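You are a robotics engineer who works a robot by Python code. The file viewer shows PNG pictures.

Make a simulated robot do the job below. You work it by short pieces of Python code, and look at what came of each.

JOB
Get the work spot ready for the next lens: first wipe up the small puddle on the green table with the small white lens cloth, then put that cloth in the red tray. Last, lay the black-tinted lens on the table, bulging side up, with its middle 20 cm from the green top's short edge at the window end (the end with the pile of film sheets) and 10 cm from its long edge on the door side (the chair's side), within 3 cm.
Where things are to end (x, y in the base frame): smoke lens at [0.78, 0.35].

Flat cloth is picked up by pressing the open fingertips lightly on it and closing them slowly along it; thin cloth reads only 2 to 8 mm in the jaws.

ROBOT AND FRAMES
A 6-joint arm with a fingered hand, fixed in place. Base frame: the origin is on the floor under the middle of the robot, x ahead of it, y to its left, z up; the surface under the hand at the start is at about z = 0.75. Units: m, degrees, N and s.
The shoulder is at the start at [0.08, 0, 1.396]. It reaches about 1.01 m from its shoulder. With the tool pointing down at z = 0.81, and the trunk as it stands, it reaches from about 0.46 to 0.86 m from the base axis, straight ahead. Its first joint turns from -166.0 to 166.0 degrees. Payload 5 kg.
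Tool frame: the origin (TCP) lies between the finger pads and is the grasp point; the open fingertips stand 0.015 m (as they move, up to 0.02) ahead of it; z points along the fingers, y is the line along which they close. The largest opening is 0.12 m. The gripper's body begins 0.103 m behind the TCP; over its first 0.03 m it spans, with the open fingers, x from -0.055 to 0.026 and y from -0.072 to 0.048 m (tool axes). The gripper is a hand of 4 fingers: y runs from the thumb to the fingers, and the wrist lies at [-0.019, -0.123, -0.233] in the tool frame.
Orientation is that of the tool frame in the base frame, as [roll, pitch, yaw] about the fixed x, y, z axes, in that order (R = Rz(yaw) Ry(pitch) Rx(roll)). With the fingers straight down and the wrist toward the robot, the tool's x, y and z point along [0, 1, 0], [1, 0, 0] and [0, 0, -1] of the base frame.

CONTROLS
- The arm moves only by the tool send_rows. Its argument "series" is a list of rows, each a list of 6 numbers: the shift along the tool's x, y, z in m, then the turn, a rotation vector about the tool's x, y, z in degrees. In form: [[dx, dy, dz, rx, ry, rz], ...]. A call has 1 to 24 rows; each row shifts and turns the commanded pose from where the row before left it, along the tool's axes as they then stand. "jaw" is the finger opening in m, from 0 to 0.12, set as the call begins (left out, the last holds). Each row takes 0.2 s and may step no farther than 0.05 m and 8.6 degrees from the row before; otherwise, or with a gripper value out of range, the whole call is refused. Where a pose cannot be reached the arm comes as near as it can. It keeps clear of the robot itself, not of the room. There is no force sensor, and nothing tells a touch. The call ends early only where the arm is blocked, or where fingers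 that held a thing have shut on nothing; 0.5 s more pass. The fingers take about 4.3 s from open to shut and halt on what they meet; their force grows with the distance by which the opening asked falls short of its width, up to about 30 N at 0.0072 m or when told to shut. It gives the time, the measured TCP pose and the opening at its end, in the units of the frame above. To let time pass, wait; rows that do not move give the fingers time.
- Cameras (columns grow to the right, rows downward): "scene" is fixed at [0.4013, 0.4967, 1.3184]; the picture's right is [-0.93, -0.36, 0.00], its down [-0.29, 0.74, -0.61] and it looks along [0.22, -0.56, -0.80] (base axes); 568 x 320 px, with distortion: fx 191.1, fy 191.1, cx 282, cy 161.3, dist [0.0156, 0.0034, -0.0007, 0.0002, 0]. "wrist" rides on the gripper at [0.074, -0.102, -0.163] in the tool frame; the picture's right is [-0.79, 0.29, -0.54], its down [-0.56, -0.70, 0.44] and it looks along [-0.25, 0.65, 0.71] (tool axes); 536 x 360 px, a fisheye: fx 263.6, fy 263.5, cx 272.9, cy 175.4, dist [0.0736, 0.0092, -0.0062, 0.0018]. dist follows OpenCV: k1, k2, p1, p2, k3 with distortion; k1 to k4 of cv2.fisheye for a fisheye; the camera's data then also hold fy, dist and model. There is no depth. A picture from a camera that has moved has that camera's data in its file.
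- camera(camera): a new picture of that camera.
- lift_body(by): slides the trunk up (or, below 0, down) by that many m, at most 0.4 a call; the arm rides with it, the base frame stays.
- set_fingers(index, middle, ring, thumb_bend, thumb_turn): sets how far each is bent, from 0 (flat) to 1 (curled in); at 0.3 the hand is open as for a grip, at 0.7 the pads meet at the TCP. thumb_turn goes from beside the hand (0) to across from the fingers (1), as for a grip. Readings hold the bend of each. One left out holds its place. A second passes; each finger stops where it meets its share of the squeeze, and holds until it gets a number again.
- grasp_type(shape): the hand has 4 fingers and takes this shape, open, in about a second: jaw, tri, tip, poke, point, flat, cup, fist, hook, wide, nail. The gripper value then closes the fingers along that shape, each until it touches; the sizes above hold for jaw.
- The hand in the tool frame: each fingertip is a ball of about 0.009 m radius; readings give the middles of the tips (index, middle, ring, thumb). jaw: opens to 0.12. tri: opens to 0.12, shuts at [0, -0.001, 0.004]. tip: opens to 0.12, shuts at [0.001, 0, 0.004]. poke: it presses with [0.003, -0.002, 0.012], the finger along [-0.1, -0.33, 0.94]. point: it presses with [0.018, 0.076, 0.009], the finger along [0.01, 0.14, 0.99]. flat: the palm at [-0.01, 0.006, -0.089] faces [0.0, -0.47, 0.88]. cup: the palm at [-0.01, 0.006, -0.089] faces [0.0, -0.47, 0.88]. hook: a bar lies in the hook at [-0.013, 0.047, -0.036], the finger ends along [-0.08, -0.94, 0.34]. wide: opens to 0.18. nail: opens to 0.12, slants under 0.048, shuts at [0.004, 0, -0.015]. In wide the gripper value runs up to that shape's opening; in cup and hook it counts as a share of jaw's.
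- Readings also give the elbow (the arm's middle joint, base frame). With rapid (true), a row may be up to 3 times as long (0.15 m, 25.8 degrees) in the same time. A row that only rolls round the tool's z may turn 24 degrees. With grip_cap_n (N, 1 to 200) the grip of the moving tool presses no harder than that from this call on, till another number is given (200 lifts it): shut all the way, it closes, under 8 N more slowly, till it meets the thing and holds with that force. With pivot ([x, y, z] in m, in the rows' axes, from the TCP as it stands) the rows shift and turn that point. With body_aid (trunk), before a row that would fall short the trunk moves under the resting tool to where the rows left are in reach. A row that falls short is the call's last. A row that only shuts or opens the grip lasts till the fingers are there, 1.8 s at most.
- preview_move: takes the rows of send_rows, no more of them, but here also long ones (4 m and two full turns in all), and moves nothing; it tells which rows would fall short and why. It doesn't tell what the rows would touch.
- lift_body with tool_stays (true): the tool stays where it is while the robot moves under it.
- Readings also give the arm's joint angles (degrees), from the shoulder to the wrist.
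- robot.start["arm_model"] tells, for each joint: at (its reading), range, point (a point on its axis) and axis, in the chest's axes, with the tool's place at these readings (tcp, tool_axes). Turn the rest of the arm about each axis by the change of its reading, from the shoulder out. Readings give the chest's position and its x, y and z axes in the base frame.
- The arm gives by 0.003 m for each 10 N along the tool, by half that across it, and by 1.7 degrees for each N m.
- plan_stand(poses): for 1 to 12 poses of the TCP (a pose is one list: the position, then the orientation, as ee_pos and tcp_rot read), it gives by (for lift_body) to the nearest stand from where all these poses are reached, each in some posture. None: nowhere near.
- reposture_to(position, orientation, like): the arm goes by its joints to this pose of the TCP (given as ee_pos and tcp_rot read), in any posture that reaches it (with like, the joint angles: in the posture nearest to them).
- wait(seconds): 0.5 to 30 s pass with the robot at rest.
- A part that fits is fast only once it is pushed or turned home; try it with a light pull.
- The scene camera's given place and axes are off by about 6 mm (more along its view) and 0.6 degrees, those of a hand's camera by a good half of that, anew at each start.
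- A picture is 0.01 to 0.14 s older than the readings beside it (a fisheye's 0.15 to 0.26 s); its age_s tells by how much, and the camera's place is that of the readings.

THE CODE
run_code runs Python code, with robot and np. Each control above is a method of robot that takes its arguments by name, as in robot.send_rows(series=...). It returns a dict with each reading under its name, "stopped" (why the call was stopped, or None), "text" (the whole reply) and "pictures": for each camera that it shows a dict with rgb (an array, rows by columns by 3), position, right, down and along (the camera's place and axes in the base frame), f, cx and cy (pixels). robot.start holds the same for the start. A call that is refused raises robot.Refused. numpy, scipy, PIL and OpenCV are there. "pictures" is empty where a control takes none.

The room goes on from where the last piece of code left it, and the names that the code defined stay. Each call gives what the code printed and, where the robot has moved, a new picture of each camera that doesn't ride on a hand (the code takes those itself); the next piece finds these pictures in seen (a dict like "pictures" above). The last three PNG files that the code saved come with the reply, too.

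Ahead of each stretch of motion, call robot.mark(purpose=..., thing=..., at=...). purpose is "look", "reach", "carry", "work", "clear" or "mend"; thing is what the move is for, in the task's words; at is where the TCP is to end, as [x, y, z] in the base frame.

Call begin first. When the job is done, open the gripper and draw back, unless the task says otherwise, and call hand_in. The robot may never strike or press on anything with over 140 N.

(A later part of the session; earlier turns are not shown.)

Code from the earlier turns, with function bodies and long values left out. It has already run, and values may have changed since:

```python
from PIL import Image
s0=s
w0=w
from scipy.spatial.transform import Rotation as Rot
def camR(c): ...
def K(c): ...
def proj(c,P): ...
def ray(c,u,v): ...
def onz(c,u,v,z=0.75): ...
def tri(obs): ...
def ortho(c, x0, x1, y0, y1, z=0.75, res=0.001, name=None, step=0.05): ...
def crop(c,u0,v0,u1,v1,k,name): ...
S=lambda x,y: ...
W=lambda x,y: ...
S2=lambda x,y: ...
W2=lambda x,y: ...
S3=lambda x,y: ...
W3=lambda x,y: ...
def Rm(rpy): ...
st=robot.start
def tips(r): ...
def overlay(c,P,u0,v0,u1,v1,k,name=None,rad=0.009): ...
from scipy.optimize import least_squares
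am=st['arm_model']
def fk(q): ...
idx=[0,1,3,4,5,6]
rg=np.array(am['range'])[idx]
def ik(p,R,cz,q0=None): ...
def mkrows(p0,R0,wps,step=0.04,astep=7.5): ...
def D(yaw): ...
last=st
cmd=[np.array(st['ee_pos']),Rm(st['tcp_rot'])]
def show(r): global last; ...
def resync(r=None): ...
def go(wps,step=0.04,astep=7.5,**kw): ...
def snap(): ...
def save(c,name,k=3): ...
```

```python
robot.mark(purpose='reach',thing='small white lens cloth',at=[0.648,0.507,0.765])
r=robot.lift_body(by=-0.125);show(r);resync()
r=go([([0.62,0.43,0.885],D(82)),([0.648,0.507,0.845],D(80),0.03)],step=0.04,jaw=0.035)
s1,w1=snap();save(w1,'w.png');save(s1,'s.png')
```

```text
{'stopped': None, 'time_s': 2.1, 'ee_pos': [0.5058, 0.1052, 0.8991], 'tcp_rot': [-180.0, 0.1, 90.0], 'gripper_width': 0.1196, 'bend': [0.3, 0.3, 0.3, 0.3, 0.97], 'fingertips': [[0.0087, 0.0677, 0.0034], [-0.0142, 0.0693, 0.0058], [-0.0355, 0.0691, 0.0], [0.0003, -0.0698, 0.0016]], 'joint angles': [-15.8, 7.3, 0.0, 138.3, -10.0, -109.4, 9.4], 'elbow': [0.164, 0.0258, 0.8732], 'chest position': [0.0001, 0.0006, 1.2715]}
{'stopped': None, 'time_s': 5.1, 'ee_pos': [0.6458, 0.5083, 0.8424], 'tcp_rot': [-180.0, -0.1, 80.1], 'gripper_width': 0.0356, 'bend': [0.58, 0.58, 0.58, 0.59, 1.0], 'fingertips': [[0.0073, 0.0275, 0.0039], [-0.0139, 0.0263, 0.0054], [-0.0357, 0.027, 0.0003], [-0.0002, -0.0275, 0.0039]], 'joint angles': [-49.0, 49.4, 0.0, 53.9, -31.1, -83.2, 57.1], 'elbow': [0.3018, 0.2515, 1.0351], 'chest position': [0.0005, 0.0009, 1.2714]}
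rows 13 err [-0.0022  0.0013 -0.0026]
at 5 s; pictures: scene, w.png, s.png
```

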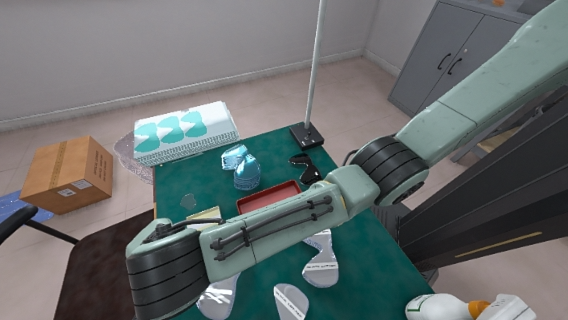

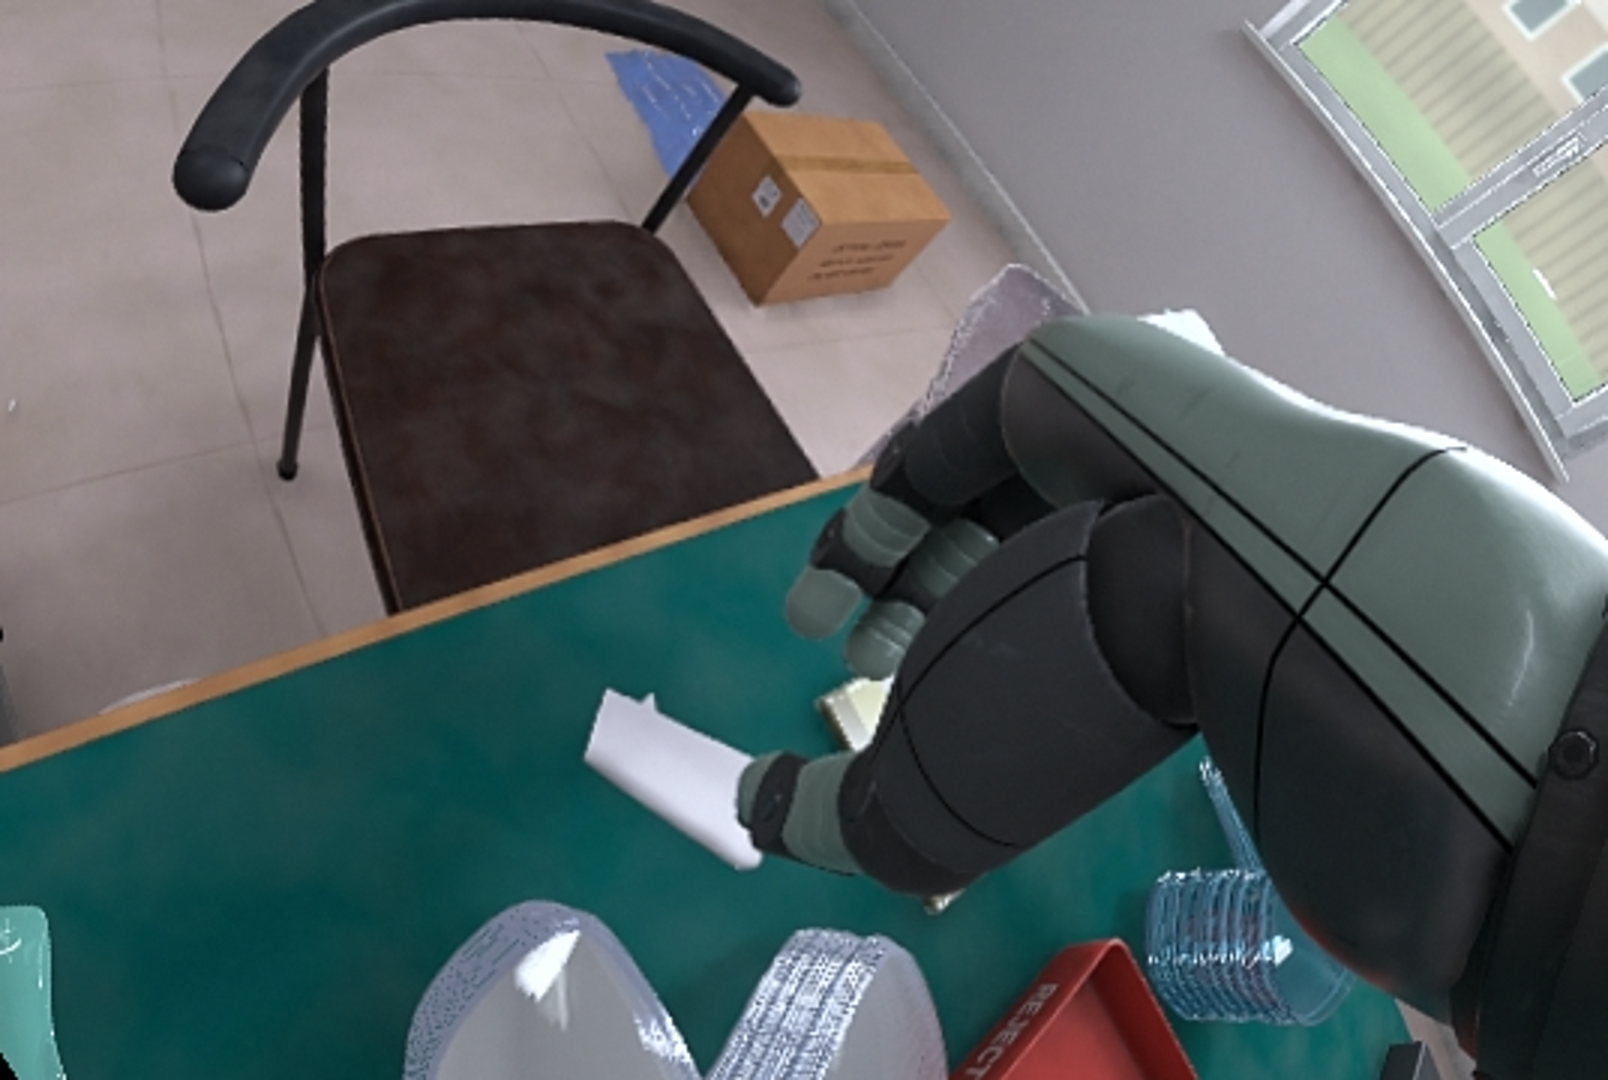

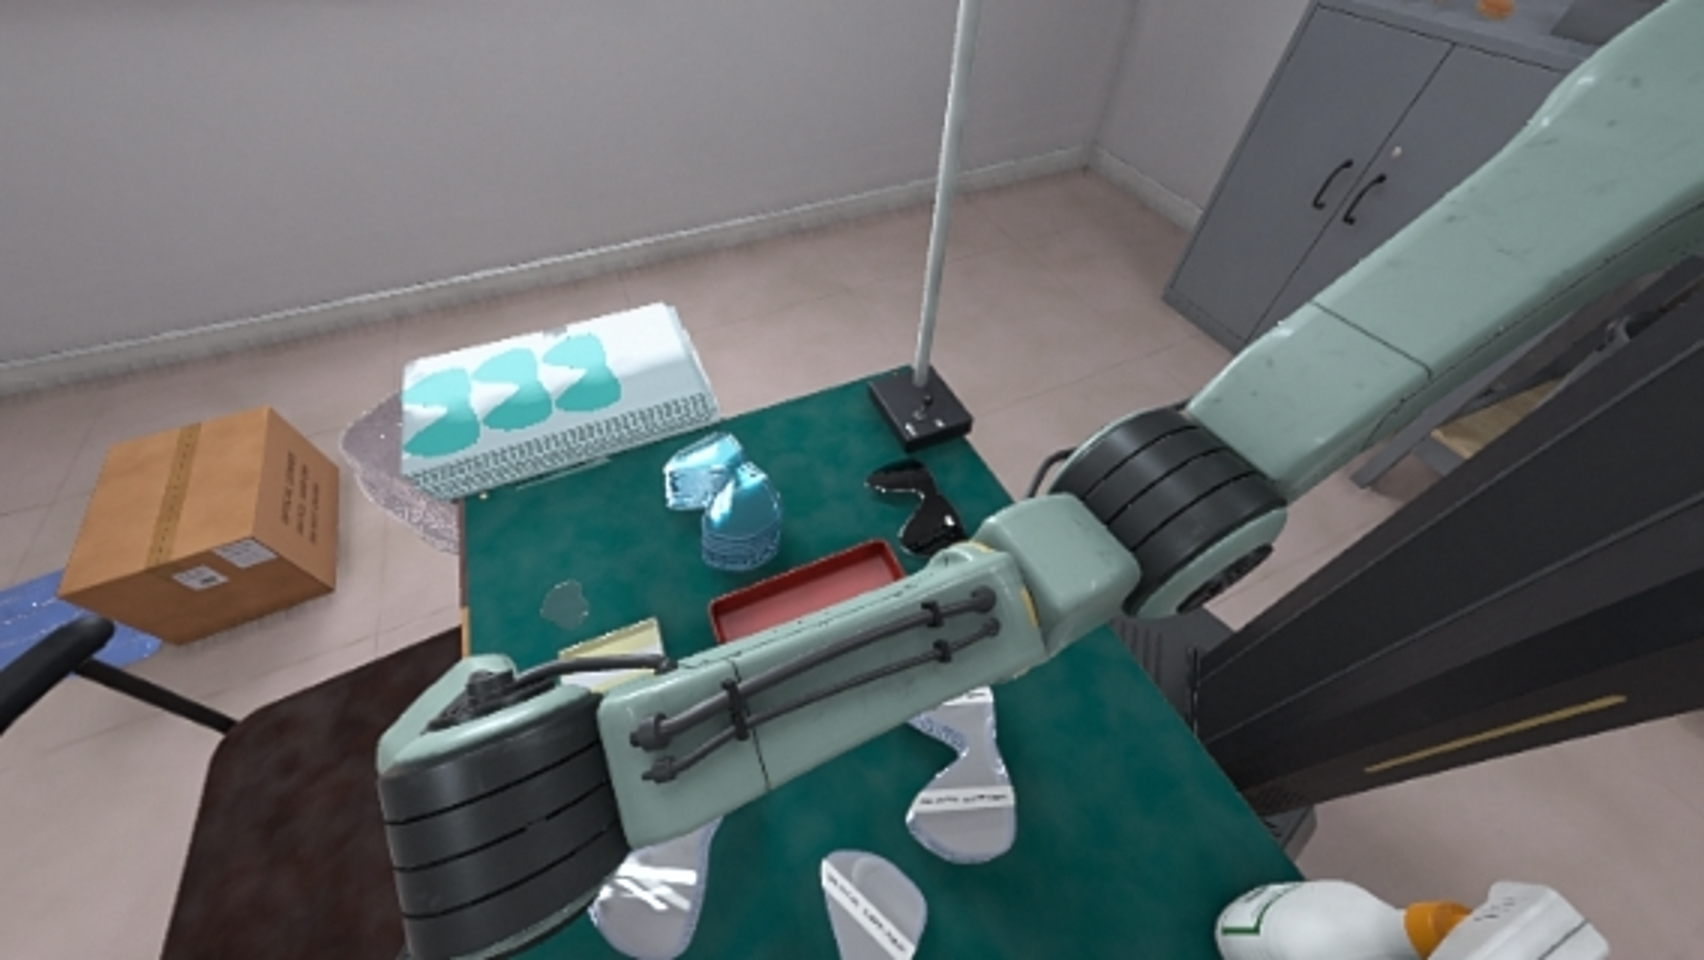

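```python
crop(w1,180,215,330,315,10,'a.png')
W1=lambda x,y:(w1,x/3-.5,y/3-.5)
for n,a,b,c in [('c',(400,172),(120,945),(607,688)),('d',(298,215),(197,1005),(584,757)),('nub',(470,203),(152,875),(653,693)),('e',(445,422),(420,750),(742,868)),('y1',(742,285),(243,583),(816,702)),('y4',(743,655),(590,440),(932,912))]:
    print(n,*tri([W(*a),W1(*c)]),*tri([W(*a),S(*b),W1(*c)]),onz(*W1(*c)))
ortho(w1,0.53,0.75,0.38,0.62,z=0.753,res=0.00025,name='b.png',step=0.02)
```

```text
c [0.6635 0.5369 0.7471] [0.0023, 0.0023] [0.6661 0.5376 0.7479] [0.0049, 0.0054, 0.0012] [0.6647 0.537  0.75  ]
d [0.636  0.5385 0.7523] [0.0015, 0.0015] [0.6383 0.5398 0.753 ] [0.0038, 0.005, 0.0018] [0.6383 0.5375 0.75  ]
nub [0.669  0.5197 0.7458] [0.0023, 0.0023] [0.6712 0.5212 0.7461] [0.0043, 0.0046, 0.002] [0.6697 0.5203 0.75  ]
e [0.6185 0.4728 0.7518] [0.0001, 0.0001] [0.6206 0.4736 0.7527] [0.0025, 0.0047, 0.0022] [0.6191 0.4719 0.75  ]
y1 [0.6896 0.4553 0.7518] [0.0014, 0.0014] [0.6918 0.456  0.7523] [0.0035, 0.0043, 0.0012] [0.6922 0.4537 0.75  ]
y4 [0.6198 0.3871 0.752 ] [0.0019, 0.0019] [0.622  0.3877 0.7529] [0.0043, 0.0049, 0.0009] [0.6221 0.3845 0.75  ]
at 5 s; pictures: a.png, b.png
```

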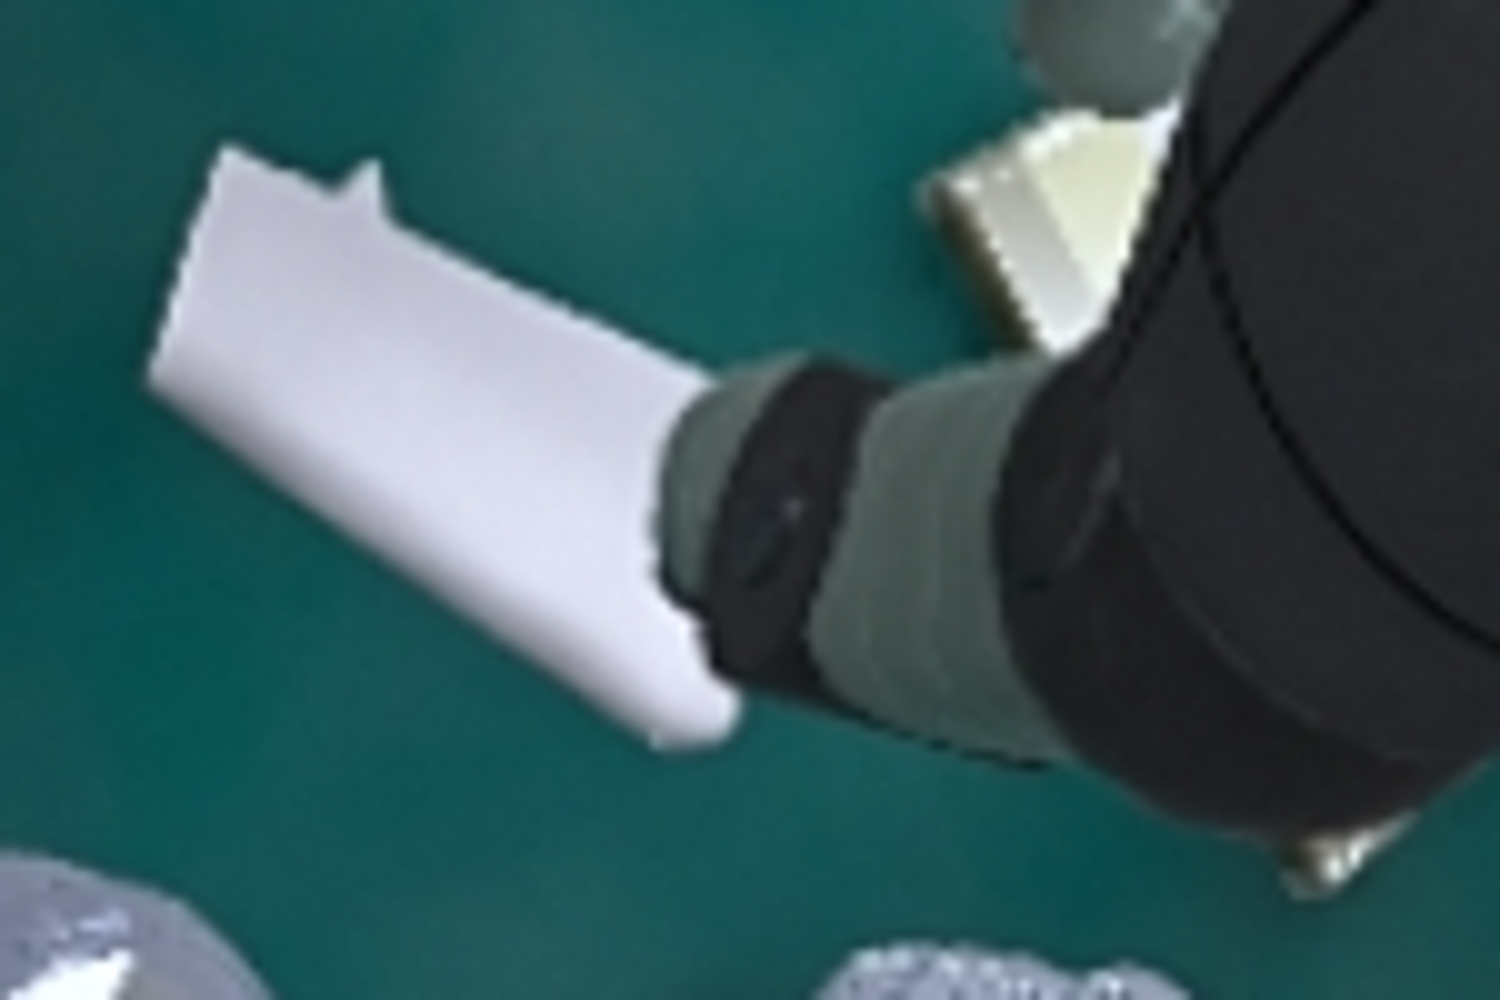

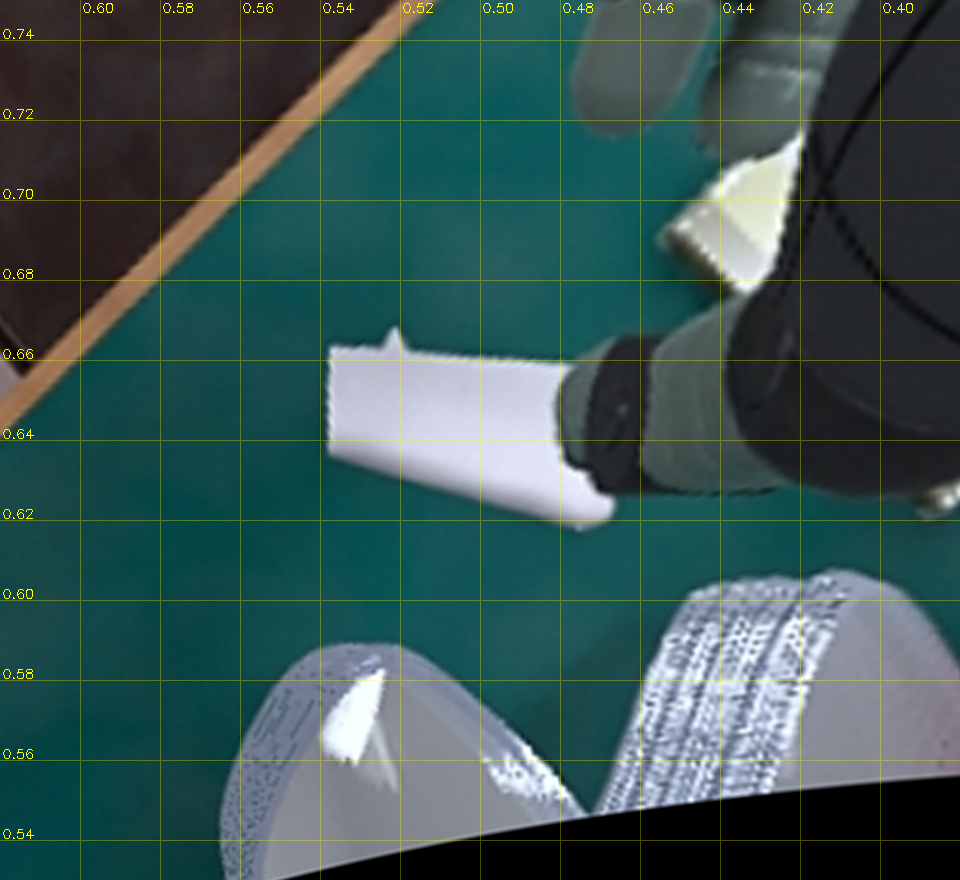

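```python
def ontool(c,r,u,v,x=0.0):
    R=Rm(r['tcp_rot']);o=R.T@(c['position']-np.array(r['ee_pos']));d=R.T@ray(c,u,v)
    return o+d*(x-o[0])/d[0]
for x,y in [(915,630),(897,500),(878,400),(890,300),(880,200),(860,60),(770,390),(700,260),(655,120)]:
    print('scene',x,y,ontool(s0,st,255+x/12-.5+1.1,60+y/12-.5))
for x,y in [(720,965),(770,945),(830,900),(900,850),(990,730),(1130,620)]:
    print('w0',ontool(w0,st,x/3,y/3))
for x,y in [(770,795),(820,810),(890,825),(990,730),(1130,620)]:
    print('w1',ontool(w1,last,x/3,y/3))
r1=last
```

```text
scene 915 630 [ 0.     -0.0793 -0.0013]
scene 897 500 [ 0.     -0.0699 -0.0294]
scene 878 400 [ 0.     -0.0623 -0.0491]
scene 890 300 [ 0.     -0.0605 -0.0687]
scene 880 200 [ 0.     -0.0552 -0.0861]
scene 860 60 [-0.     -0.0473 -0.1087]
scene 770 390 [-0.     -0.0422 -0.0465]
scene 700 260 [ 0.     -0.0254 -0.069 ]
scene 655 120 [ 0.     -0.014  -0.0926]
w0 [ 0.     -0.0732 -0.0014]
w0 [ 0.     -0.0689 -0.0202]
w0 [ 0.     -0.0606 -0.0371]
w0 [ 0.     -0.0529 -0.0549]
w0 [ 0.     -0.0337 -0.0722]
w0 [ 0.     -0.0234 -0.101 ]
w1 [ 0.     -0.0307 -0.0019]
w1 [ 0.     -0.0395 -0.0282]
w1 [ 0.     -0.0474 -0.0547]
w1 [ 0.     -0.0344 -0.0762]
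w1 [ 0.     -0.0243 -0.1041]
at 5 s; pictures: none, as the robot has not moved
```

```python
resync()
robot.mark(purpose='reach',thing='small white lens cloth',at=[0.638,0.506,0.763])
r=go([([0.641,0.506,0.785],D(80),0.02),([0.638,0.506,0.769],D(80),0.009),([0.638,0.506,0.763],D(80),0.003)],jaw=0.02)
s2,w2=snap();crop(w2,130,150,400,360,5,'a.png')
```

```text
{'stopped': None, 'time_s': 6.8, 'ee_pos': [0.6388, 0.5057, 0.7659], 'tcp_rot': [-180.0, -0.3, 80.1], 'gripper_width': 0.0206, 'bend': [0.64, 0.64, 0.63, 0.63, 1.0], 'fingertips': [[0.0087, 0.0178, 0.0052], [-0.014, 0.0187, 0.0055], [-0.0349, 0.0194, -0.0001], [0.0001, -0.0193, 0.0026]], 'joint angles': [-49.3, 47.6, 0.0, 44.4, -32.5, -73.6, 63.6], 'elbow': [0.2938, 0.2467, 1.0232], 'chest position': [0.0001, 0.0005, 1.2715]}
rows 7 err [ 0.0008 -0.0003  0.0029]
at 7 s; pictures: scene, a.png
```

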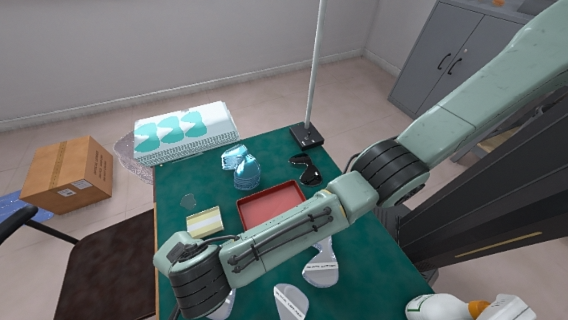

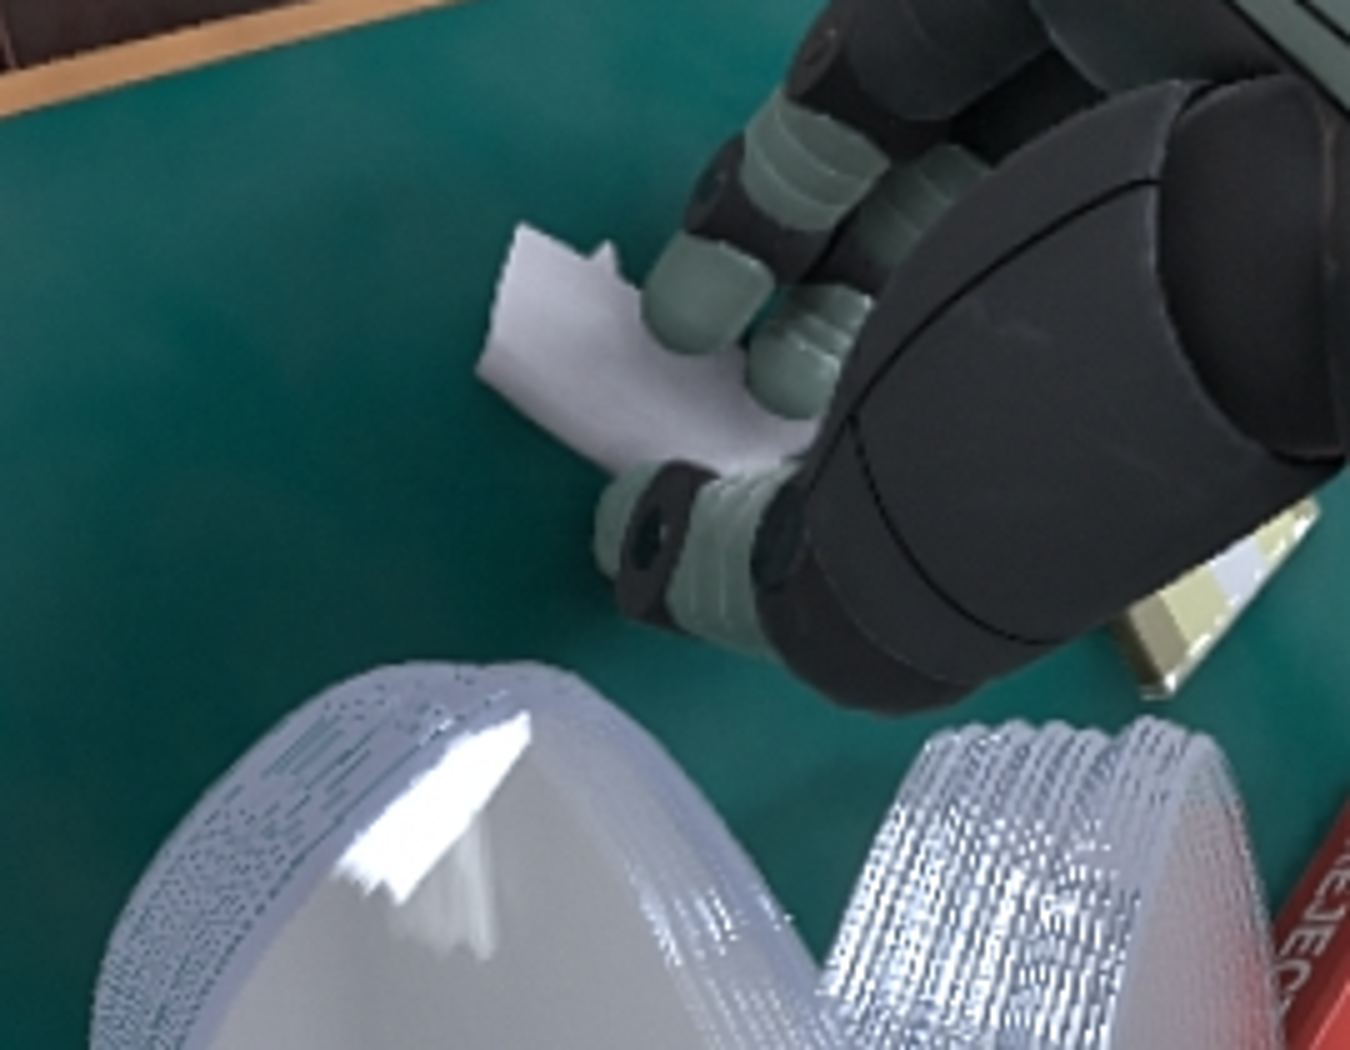

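```python
def tcp_from_cam(c):
    Rc=camR(w0).T@Rm(st['tcp_rot'])
    R=camR(c)@Rc
    return c['position']-R@np.array([0.074,-0.102,-0.163])
print([tcp_from_cam(c) for c in (w0,w1,w2)])
r=go([([0.638,0.506,0.761],D(80),0.003)])
r=robot.send_rows(series=[[0]*6]*4,jaw=0.0,grip_cap_n=15);show(r)
s3,w3=snap();crop(w3,130,150,400,360,5,'a.png');print(tcp_from_cam(w3))
```

```text
[array([0.5038, 0.105 , 1.0226]), array([0.6465, 0.5057, 0.8443]), array([0.6393, 0.5047, 0.7673])]
{'stopped': None, 'time_s': 7.5, 'ee_pos': [0.6393, 0.5055, 0.7656], 'tcp_rot': [179.9, -0.3, 80.1], 'gripper_width': 0.0215, 'bend': [0.64, 0.64, 0.63, 0.63, 1.0], 'fingertips': [[0.0081, 0.0182, 0.0036], [-0.0139, 0.0181, 0.0041], [-0.0349, 0.0194, -0.0001], [0.0001, -0.0193, 0.0026]], 'joint angles': [-49.3, 47.5, 0.0, 44.5, -32.5, -73.5, 63.6], 'elbow': [0.2949, 0.2472, 1.024], 'chest position': [0.0001, 0.0006, 1.2714]}
rows 1 err [ 0.0013 -0.0005  0.0046]
{'stopped': None, 'time_s': 9.8, 'ee_pos': [0.6389, 0.5059, 0.7664], 'tcp_rot': [179.9, -0.4, 80.1], 'gripper_width': 0.0, 'bend': [0.68, 0.71, 0.71, 0.7, 1.0], 'fingertips': [[0.0078, 0.0061, 0.0058], [-0.0136, 0.0033, 0.004], [-0.0355, 0.0027, 0.0004], [-0.0007, -0.0076, 0.0039]], 'joint angles': [-49.3, 47.5, 0.0, 44.7, -32.5, -73.6, 63.6], 'elbow': [0.2919, 0.2472, 1.0255], 'chest position': [0.0, 0.0006, 1.2714]}
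[0.6392 0.504  0.7665]
at 10 s; pictures: scene, a.png
```

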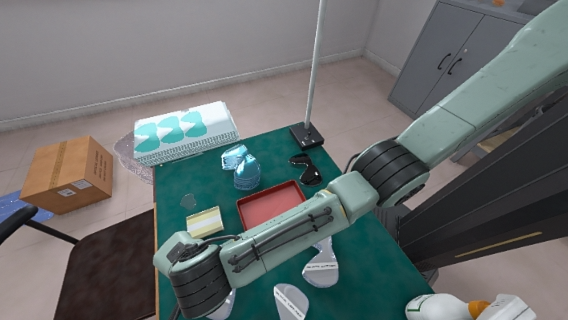

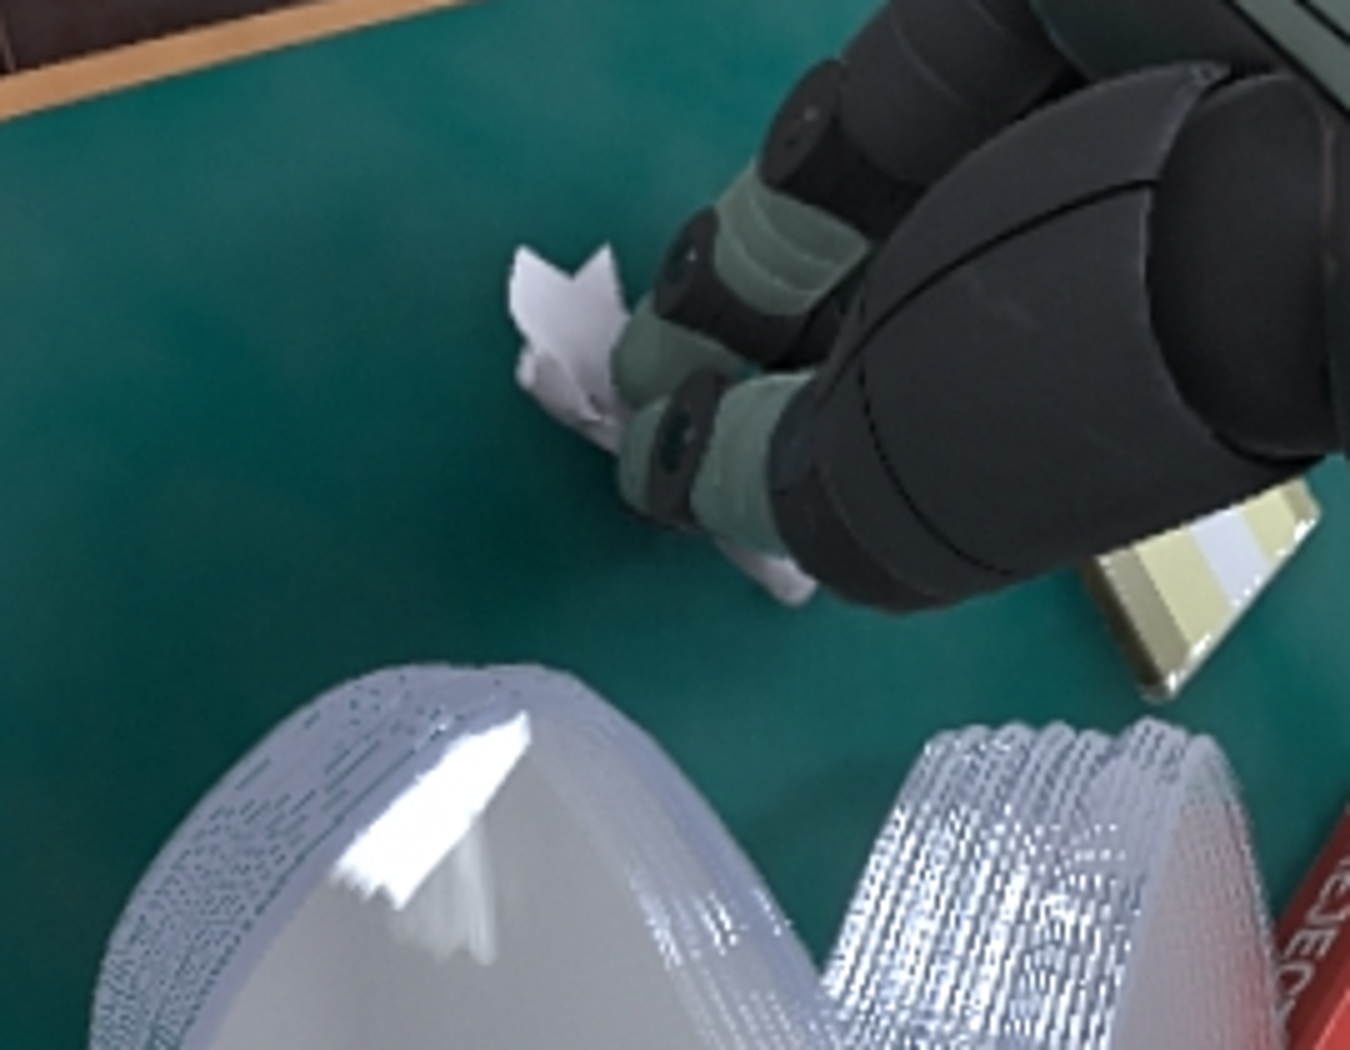

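```python
robot.mark(purpose='carry',thing='small white lens cloth',at=[0.644,0.504,0.795])
r=go([([0.638,0.506,0.773],D(80),0.006),([0.644,0.504,0.795],D(80),0.012)])
s4,w4=snap();crop(w4,130,150,400,360,5,'a.png');print(tcp_from_cam(w4))
```

```text
{'stopped': None, 'time_s': 11.2, 'ee_pos': [0.6458, 0.5028, 0.7964], 'tcp_rot': [-179.8, -0.2, 80.1], 'gripper_width': 0.0, 'bend': [0.68, 0.71, 0.71, 0.7, 1.0], 'fingertips': [[0.0083, 0.0071, 0.0062], [-0.0136, 0.0033, 0.004], [-0.0355, 0.0027, 0.0004], [-0.0007, -0.0076, 0.0039]], 'joint angles': [-48.7, 48.0, 0.0, 49.0, -31.5, -77.5, 60.3], 'elbow': [0.296, 0.2494, 1.0295], 'chest position': [0.0004, 0.0008, 1.2714]}
rows 4 err [ 0.0018 -0.0012  0.0014]
[0.646  0.5011 0.7965]
at 11 s; pictures: scene, a.png
```

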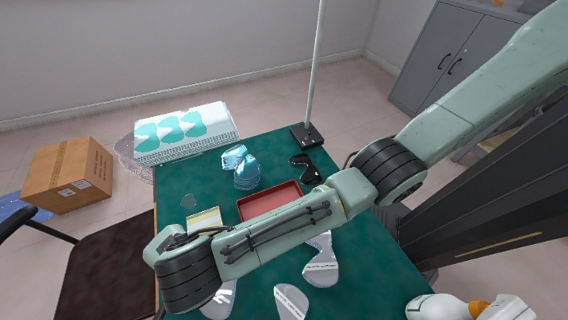

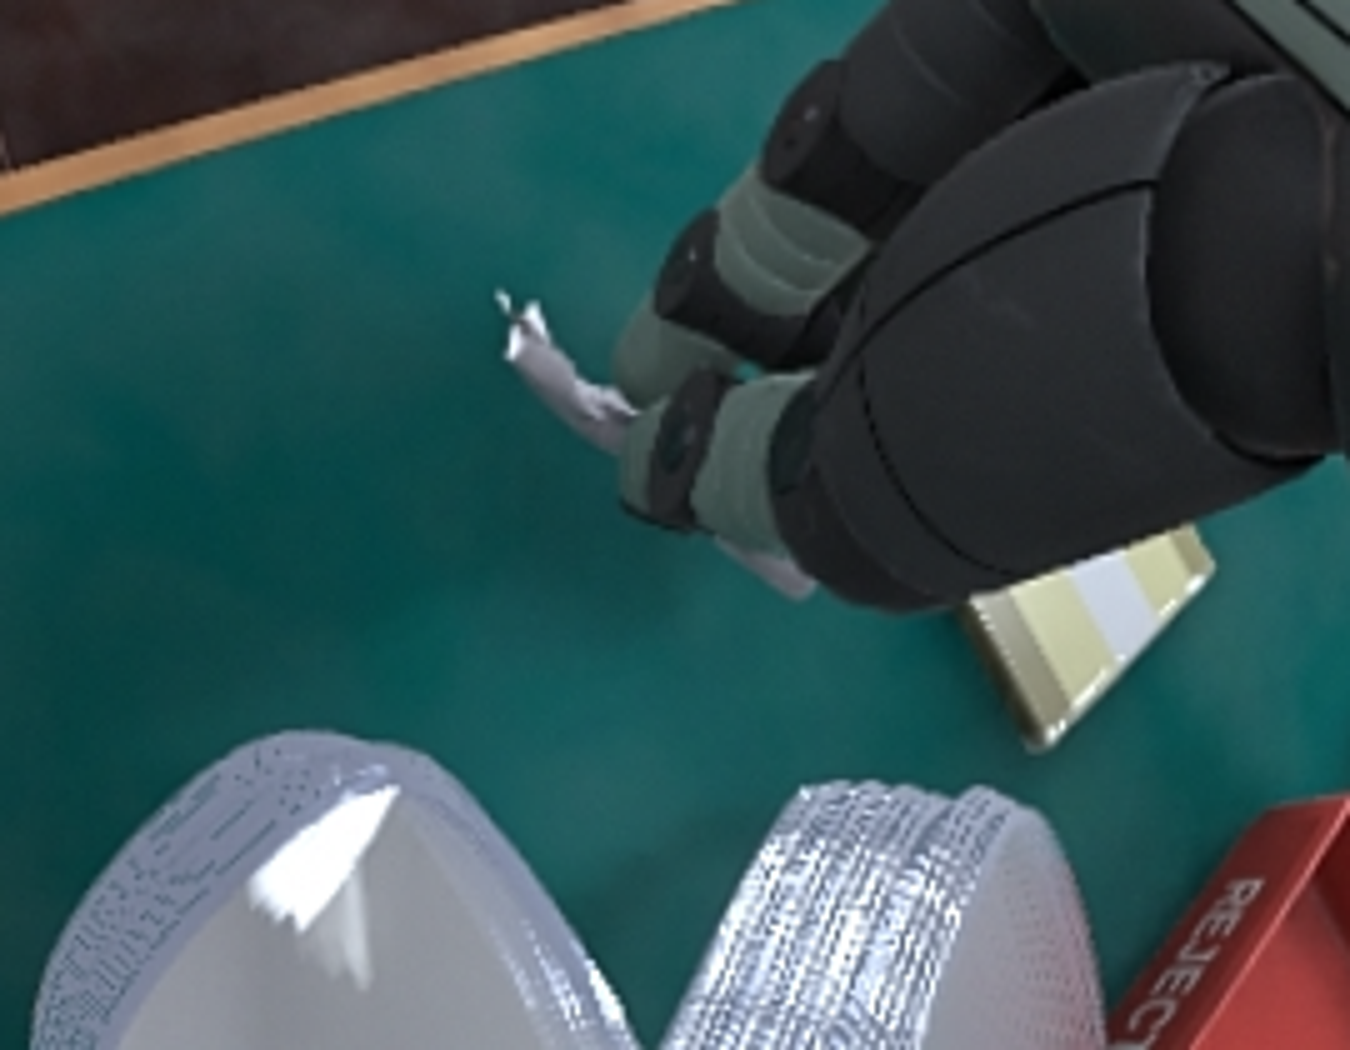

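```python
print(ik(np.array([0.814,0.381,0.767]),D(128),1.2715,last['joint angles']))
robot.mark(purpose='carry',thing='small white lens cloth',at=[0.811,0.380,0.795])
r=go([([0.675,0.485,0.81],D(87),0.025),([0.775,0.408,0.81],D(120),0.028),([0.811,0.380,0.795],D(128),0.025)])
s5,w5=snap();crop(w5,130,150,400,360,5,'a.png');crop(s5,130,130,270,250,8,'b.png');print(tcp_from_cam(w5))
```

```text
(array([-24.177 ,  63.3083,   0.    ,  11.9275,  12.8637, -38.3559,
       -21.0717]), np.float64(0.007481738222731586), array([0.4276, 0.156 , 1.1233]))
{'stopped': None, 'time_s': 13.7, 'ee_pos': [0.8137, 0.378, 0.7998], 'tcp_rot': [-180.0, -0.1, 128.0], 'gripper_width': 0.0, 'bend': [0.68, 0.71, 0.71, 0.7, 1.0], 'fingertips': [[0.0079, 0.0065, 0.0062], [-0.0136, 0.0033, 0.004], [-0.0355, 0.0027, 0.0004], [-0.0007, -0.0076, 0.0039]], 'joint angles': [-23.9, 61.7, 0.0, 21.2, 11.6, -47.4, -19.2], 'elbow': [0.4261, 0.1526, 1.1131], 'chest position': [0.0004, 0.0007, 1.2714]}
rows 9 err [ 0.0027 -0.002   0.0048]
[0.8131 0.3781 0.7992]
at 14 s; pictures: scene, a.png, b.png
```

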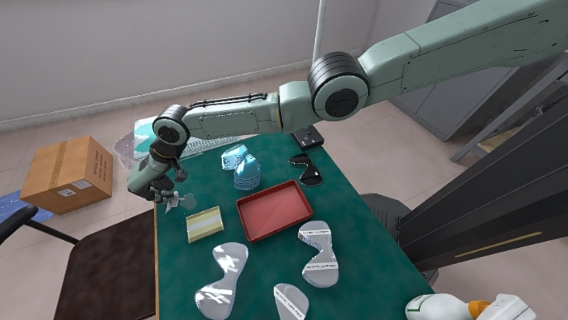

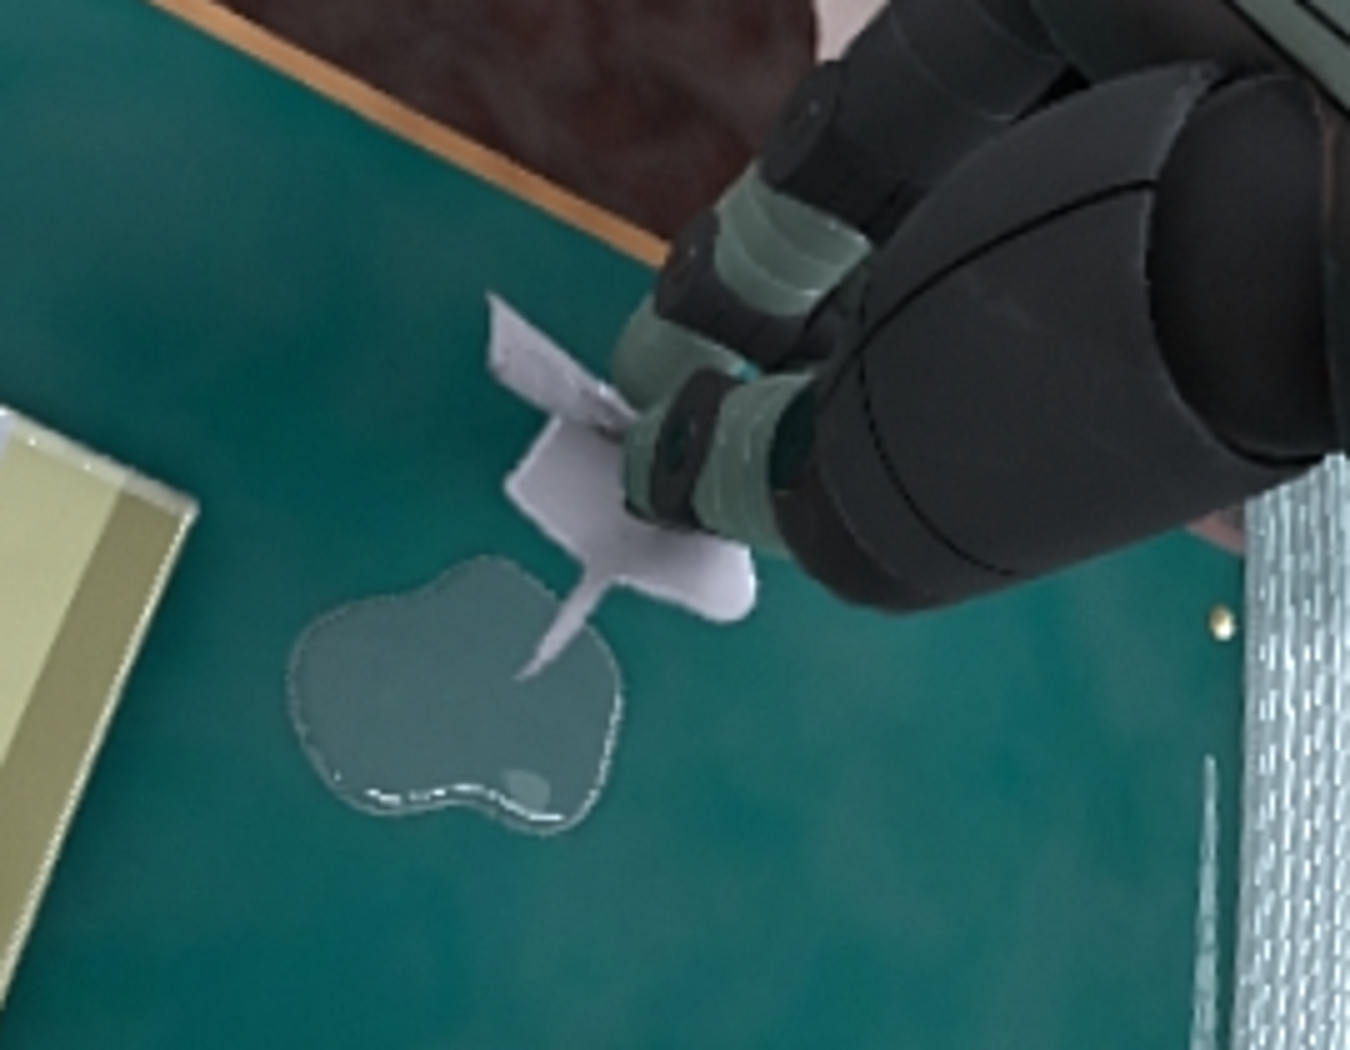

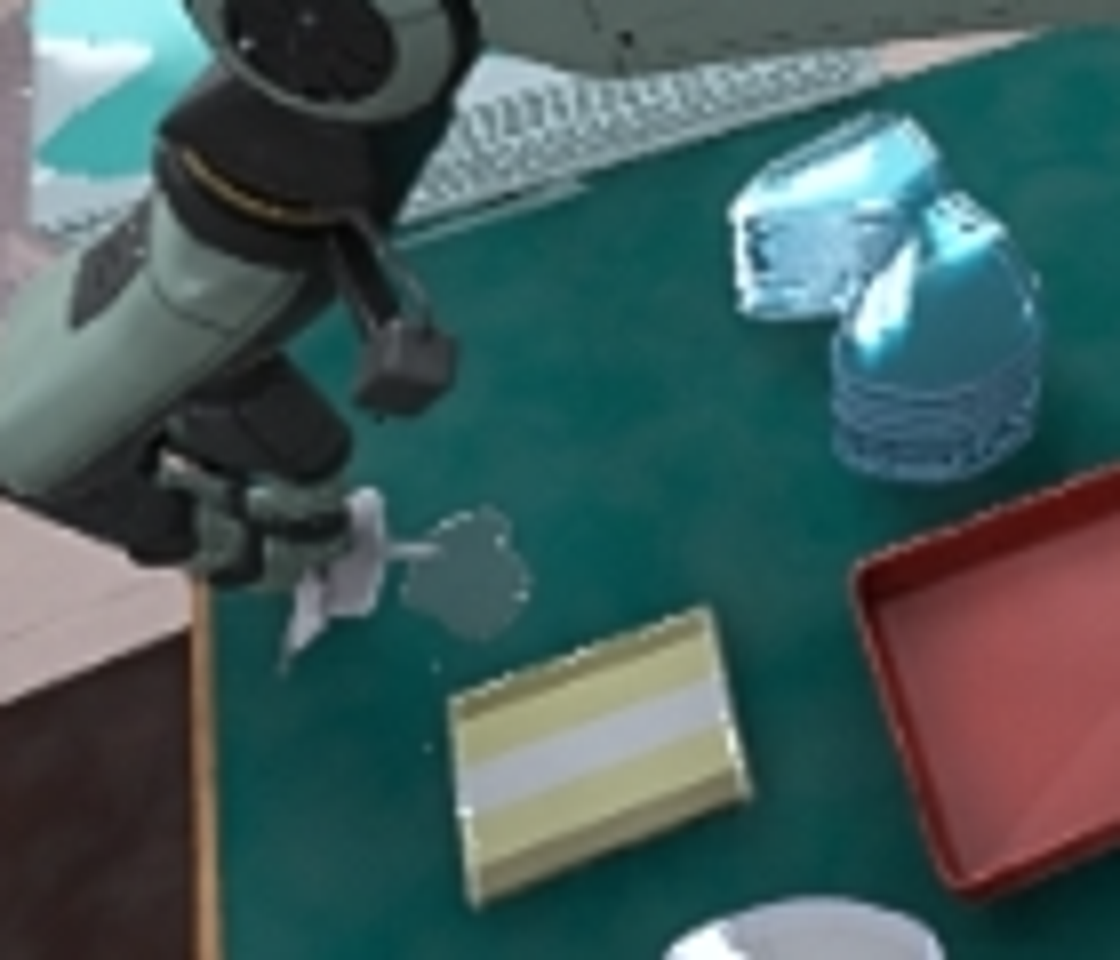

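```python
C5=lambda x,y:(w5,130+x/5-.5,150+y/5-.5)
pts=np.array([onz(*C5(*p),0.751) for p in [(490,555),(590,620),(622,700),(600,790),(550,835),(470,805),(380,812),(320,770),(290,680),(320,610),(420,590)]])
print(pts, pts.mean(0))
R=D(128);print((pts-pts.mean(0))@R)
B5=lambda x,y:(s5,130+x/8-.5+1.2,130+y/8-.5)
for a,b in [((518,680),(440,550)),((505,487),(372,612)),((488,290),(280,672)),((730,620),(378,490))]:
    print(tri([C5(*a),B5(*b)]))
print(robot.preview_move(series=mkrows(np.array(last['ee_pos']),D(128),[([0.803,0.374,0.775],D(128)),([0.795,0.368,0.767],D(128)),([0.75,0.333,0.767],D(128))],0.01))['text'])
```

```text
[[0.7912 0.3719 0.751 ]
 [0.8034 0.3537 0.751 ]
 [0.802  0.3385 0.751 ]
 [0.7902 0.3269 0.751 ]
 [0.7781 0.3249 0.751 ]
 [0.7679 0.3361 0.751 ]
 [0.7537 0.3423 0.751 ]
 [0.7479 0.3525 0.751 ]
 [0.7497 0.3673 0.751 ]
 [0.7591 0.3754 0.751 ]
 [0.7765 0.3716 0.751 ]] [0.7745 0.351  0.751 ]
[[ 0.0062  0.026   0.    ]
 [-0.0156  0.0244  0.    ]
 [-0.0268  0.0139  0.    ]
 [-0.0287 -0.0025  0.    ]
 [-0.0228 -0.0132  0.    ]
 [-0.0076 -0.0144  0.    ]
 [ 0.0059 -0.0218  0.    ]
 [ 0.0176 -0.0201  0.    ]
 [ 0.0281 -0.0096  0.    ]
 [ 0.0287  0.0029  0.    ]
 [ 0.015   0.0142  0.    ]]
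(array([0.7724, 0.3547, 0.7812]), [0.0011, 0.0011])
(array([0.7944, 0.3812, 0.761 ]), [0.0001, 0.0001])
(array([0.8057, 0.4137, 0.766 ]), [0.0008, 0.0008])
(array([0.7964, 0.3488, 0.8017]), [0.0003, 0.0003])
every row is in reach
fingertips at the last pose, as now bent (base frame): [[0.749, 0.343, 0.758], [0.76, 0.324, 0.76], [0.773, 0.306, 0.764], [0.743, 0.328, 0.76]]
at 16 s; pictures: scene
```

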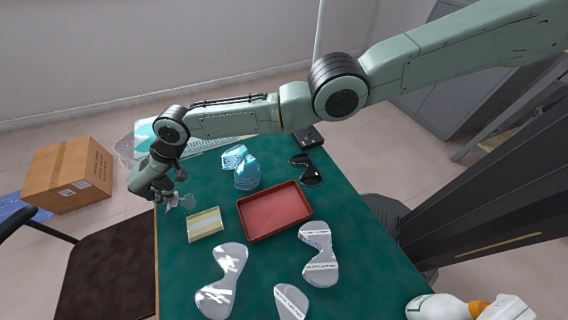

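```python
resync()
PC=np.array([0.775,0.351,0]);R=D(128)
def pw(a,b,z): return PC+R[:,0]*a+R[:,1]*b+[0,0,z]
robot.mark(purpose='work',thing='wipe up the small puddle with the lens cloth',at=pw(-0.004,-0.032,0.7675).round(3).tolist())
r=go([(pw(-0.003,0.036,0.777),R,0.009),(pw(-0.004,0.026,0.7675),R,0.005),(pw(-0.004,-0.032,0.7675),R,0.005)])
s6,w6=snap();crop(w6,130,150,400,360,5,'a.png');crop(s6,130,130,270,250,8,'b.png');print(tcp_from_cam(w6))
```

```text
{'stopped': None, 'time_s': 20.6, 'ee_pos': [0.7519, 0.3301, 0.7677], 'tcp_rot': [179.8, 0.1, 127.9], 'gripper_width': 0.0, 'bend': [0.68, 0.71, 0.71, 0.7, 1.0], 'fingertips': [[0.0079, 0.0065, 0.0062], [-0.0136, 0.0033, 0.004], [-0.0355, 0.0027, 0.0004], [-0.0007, -0.0076, 0.0039]], 'joint angles': [-22.0, 39.9, 0.0, 59.2, 10.7, -63.3, -17.6], 'elbow': [0.3494, 0.1102, 0.9874], 'chest position': [0.0003, 0.0007, 1.2714]}
rows 18 err [-0.0003  0.002   0.0002]
[0.751  0.328  0.7673]
at 21 s; pictures: scene, a.png, b.png
```

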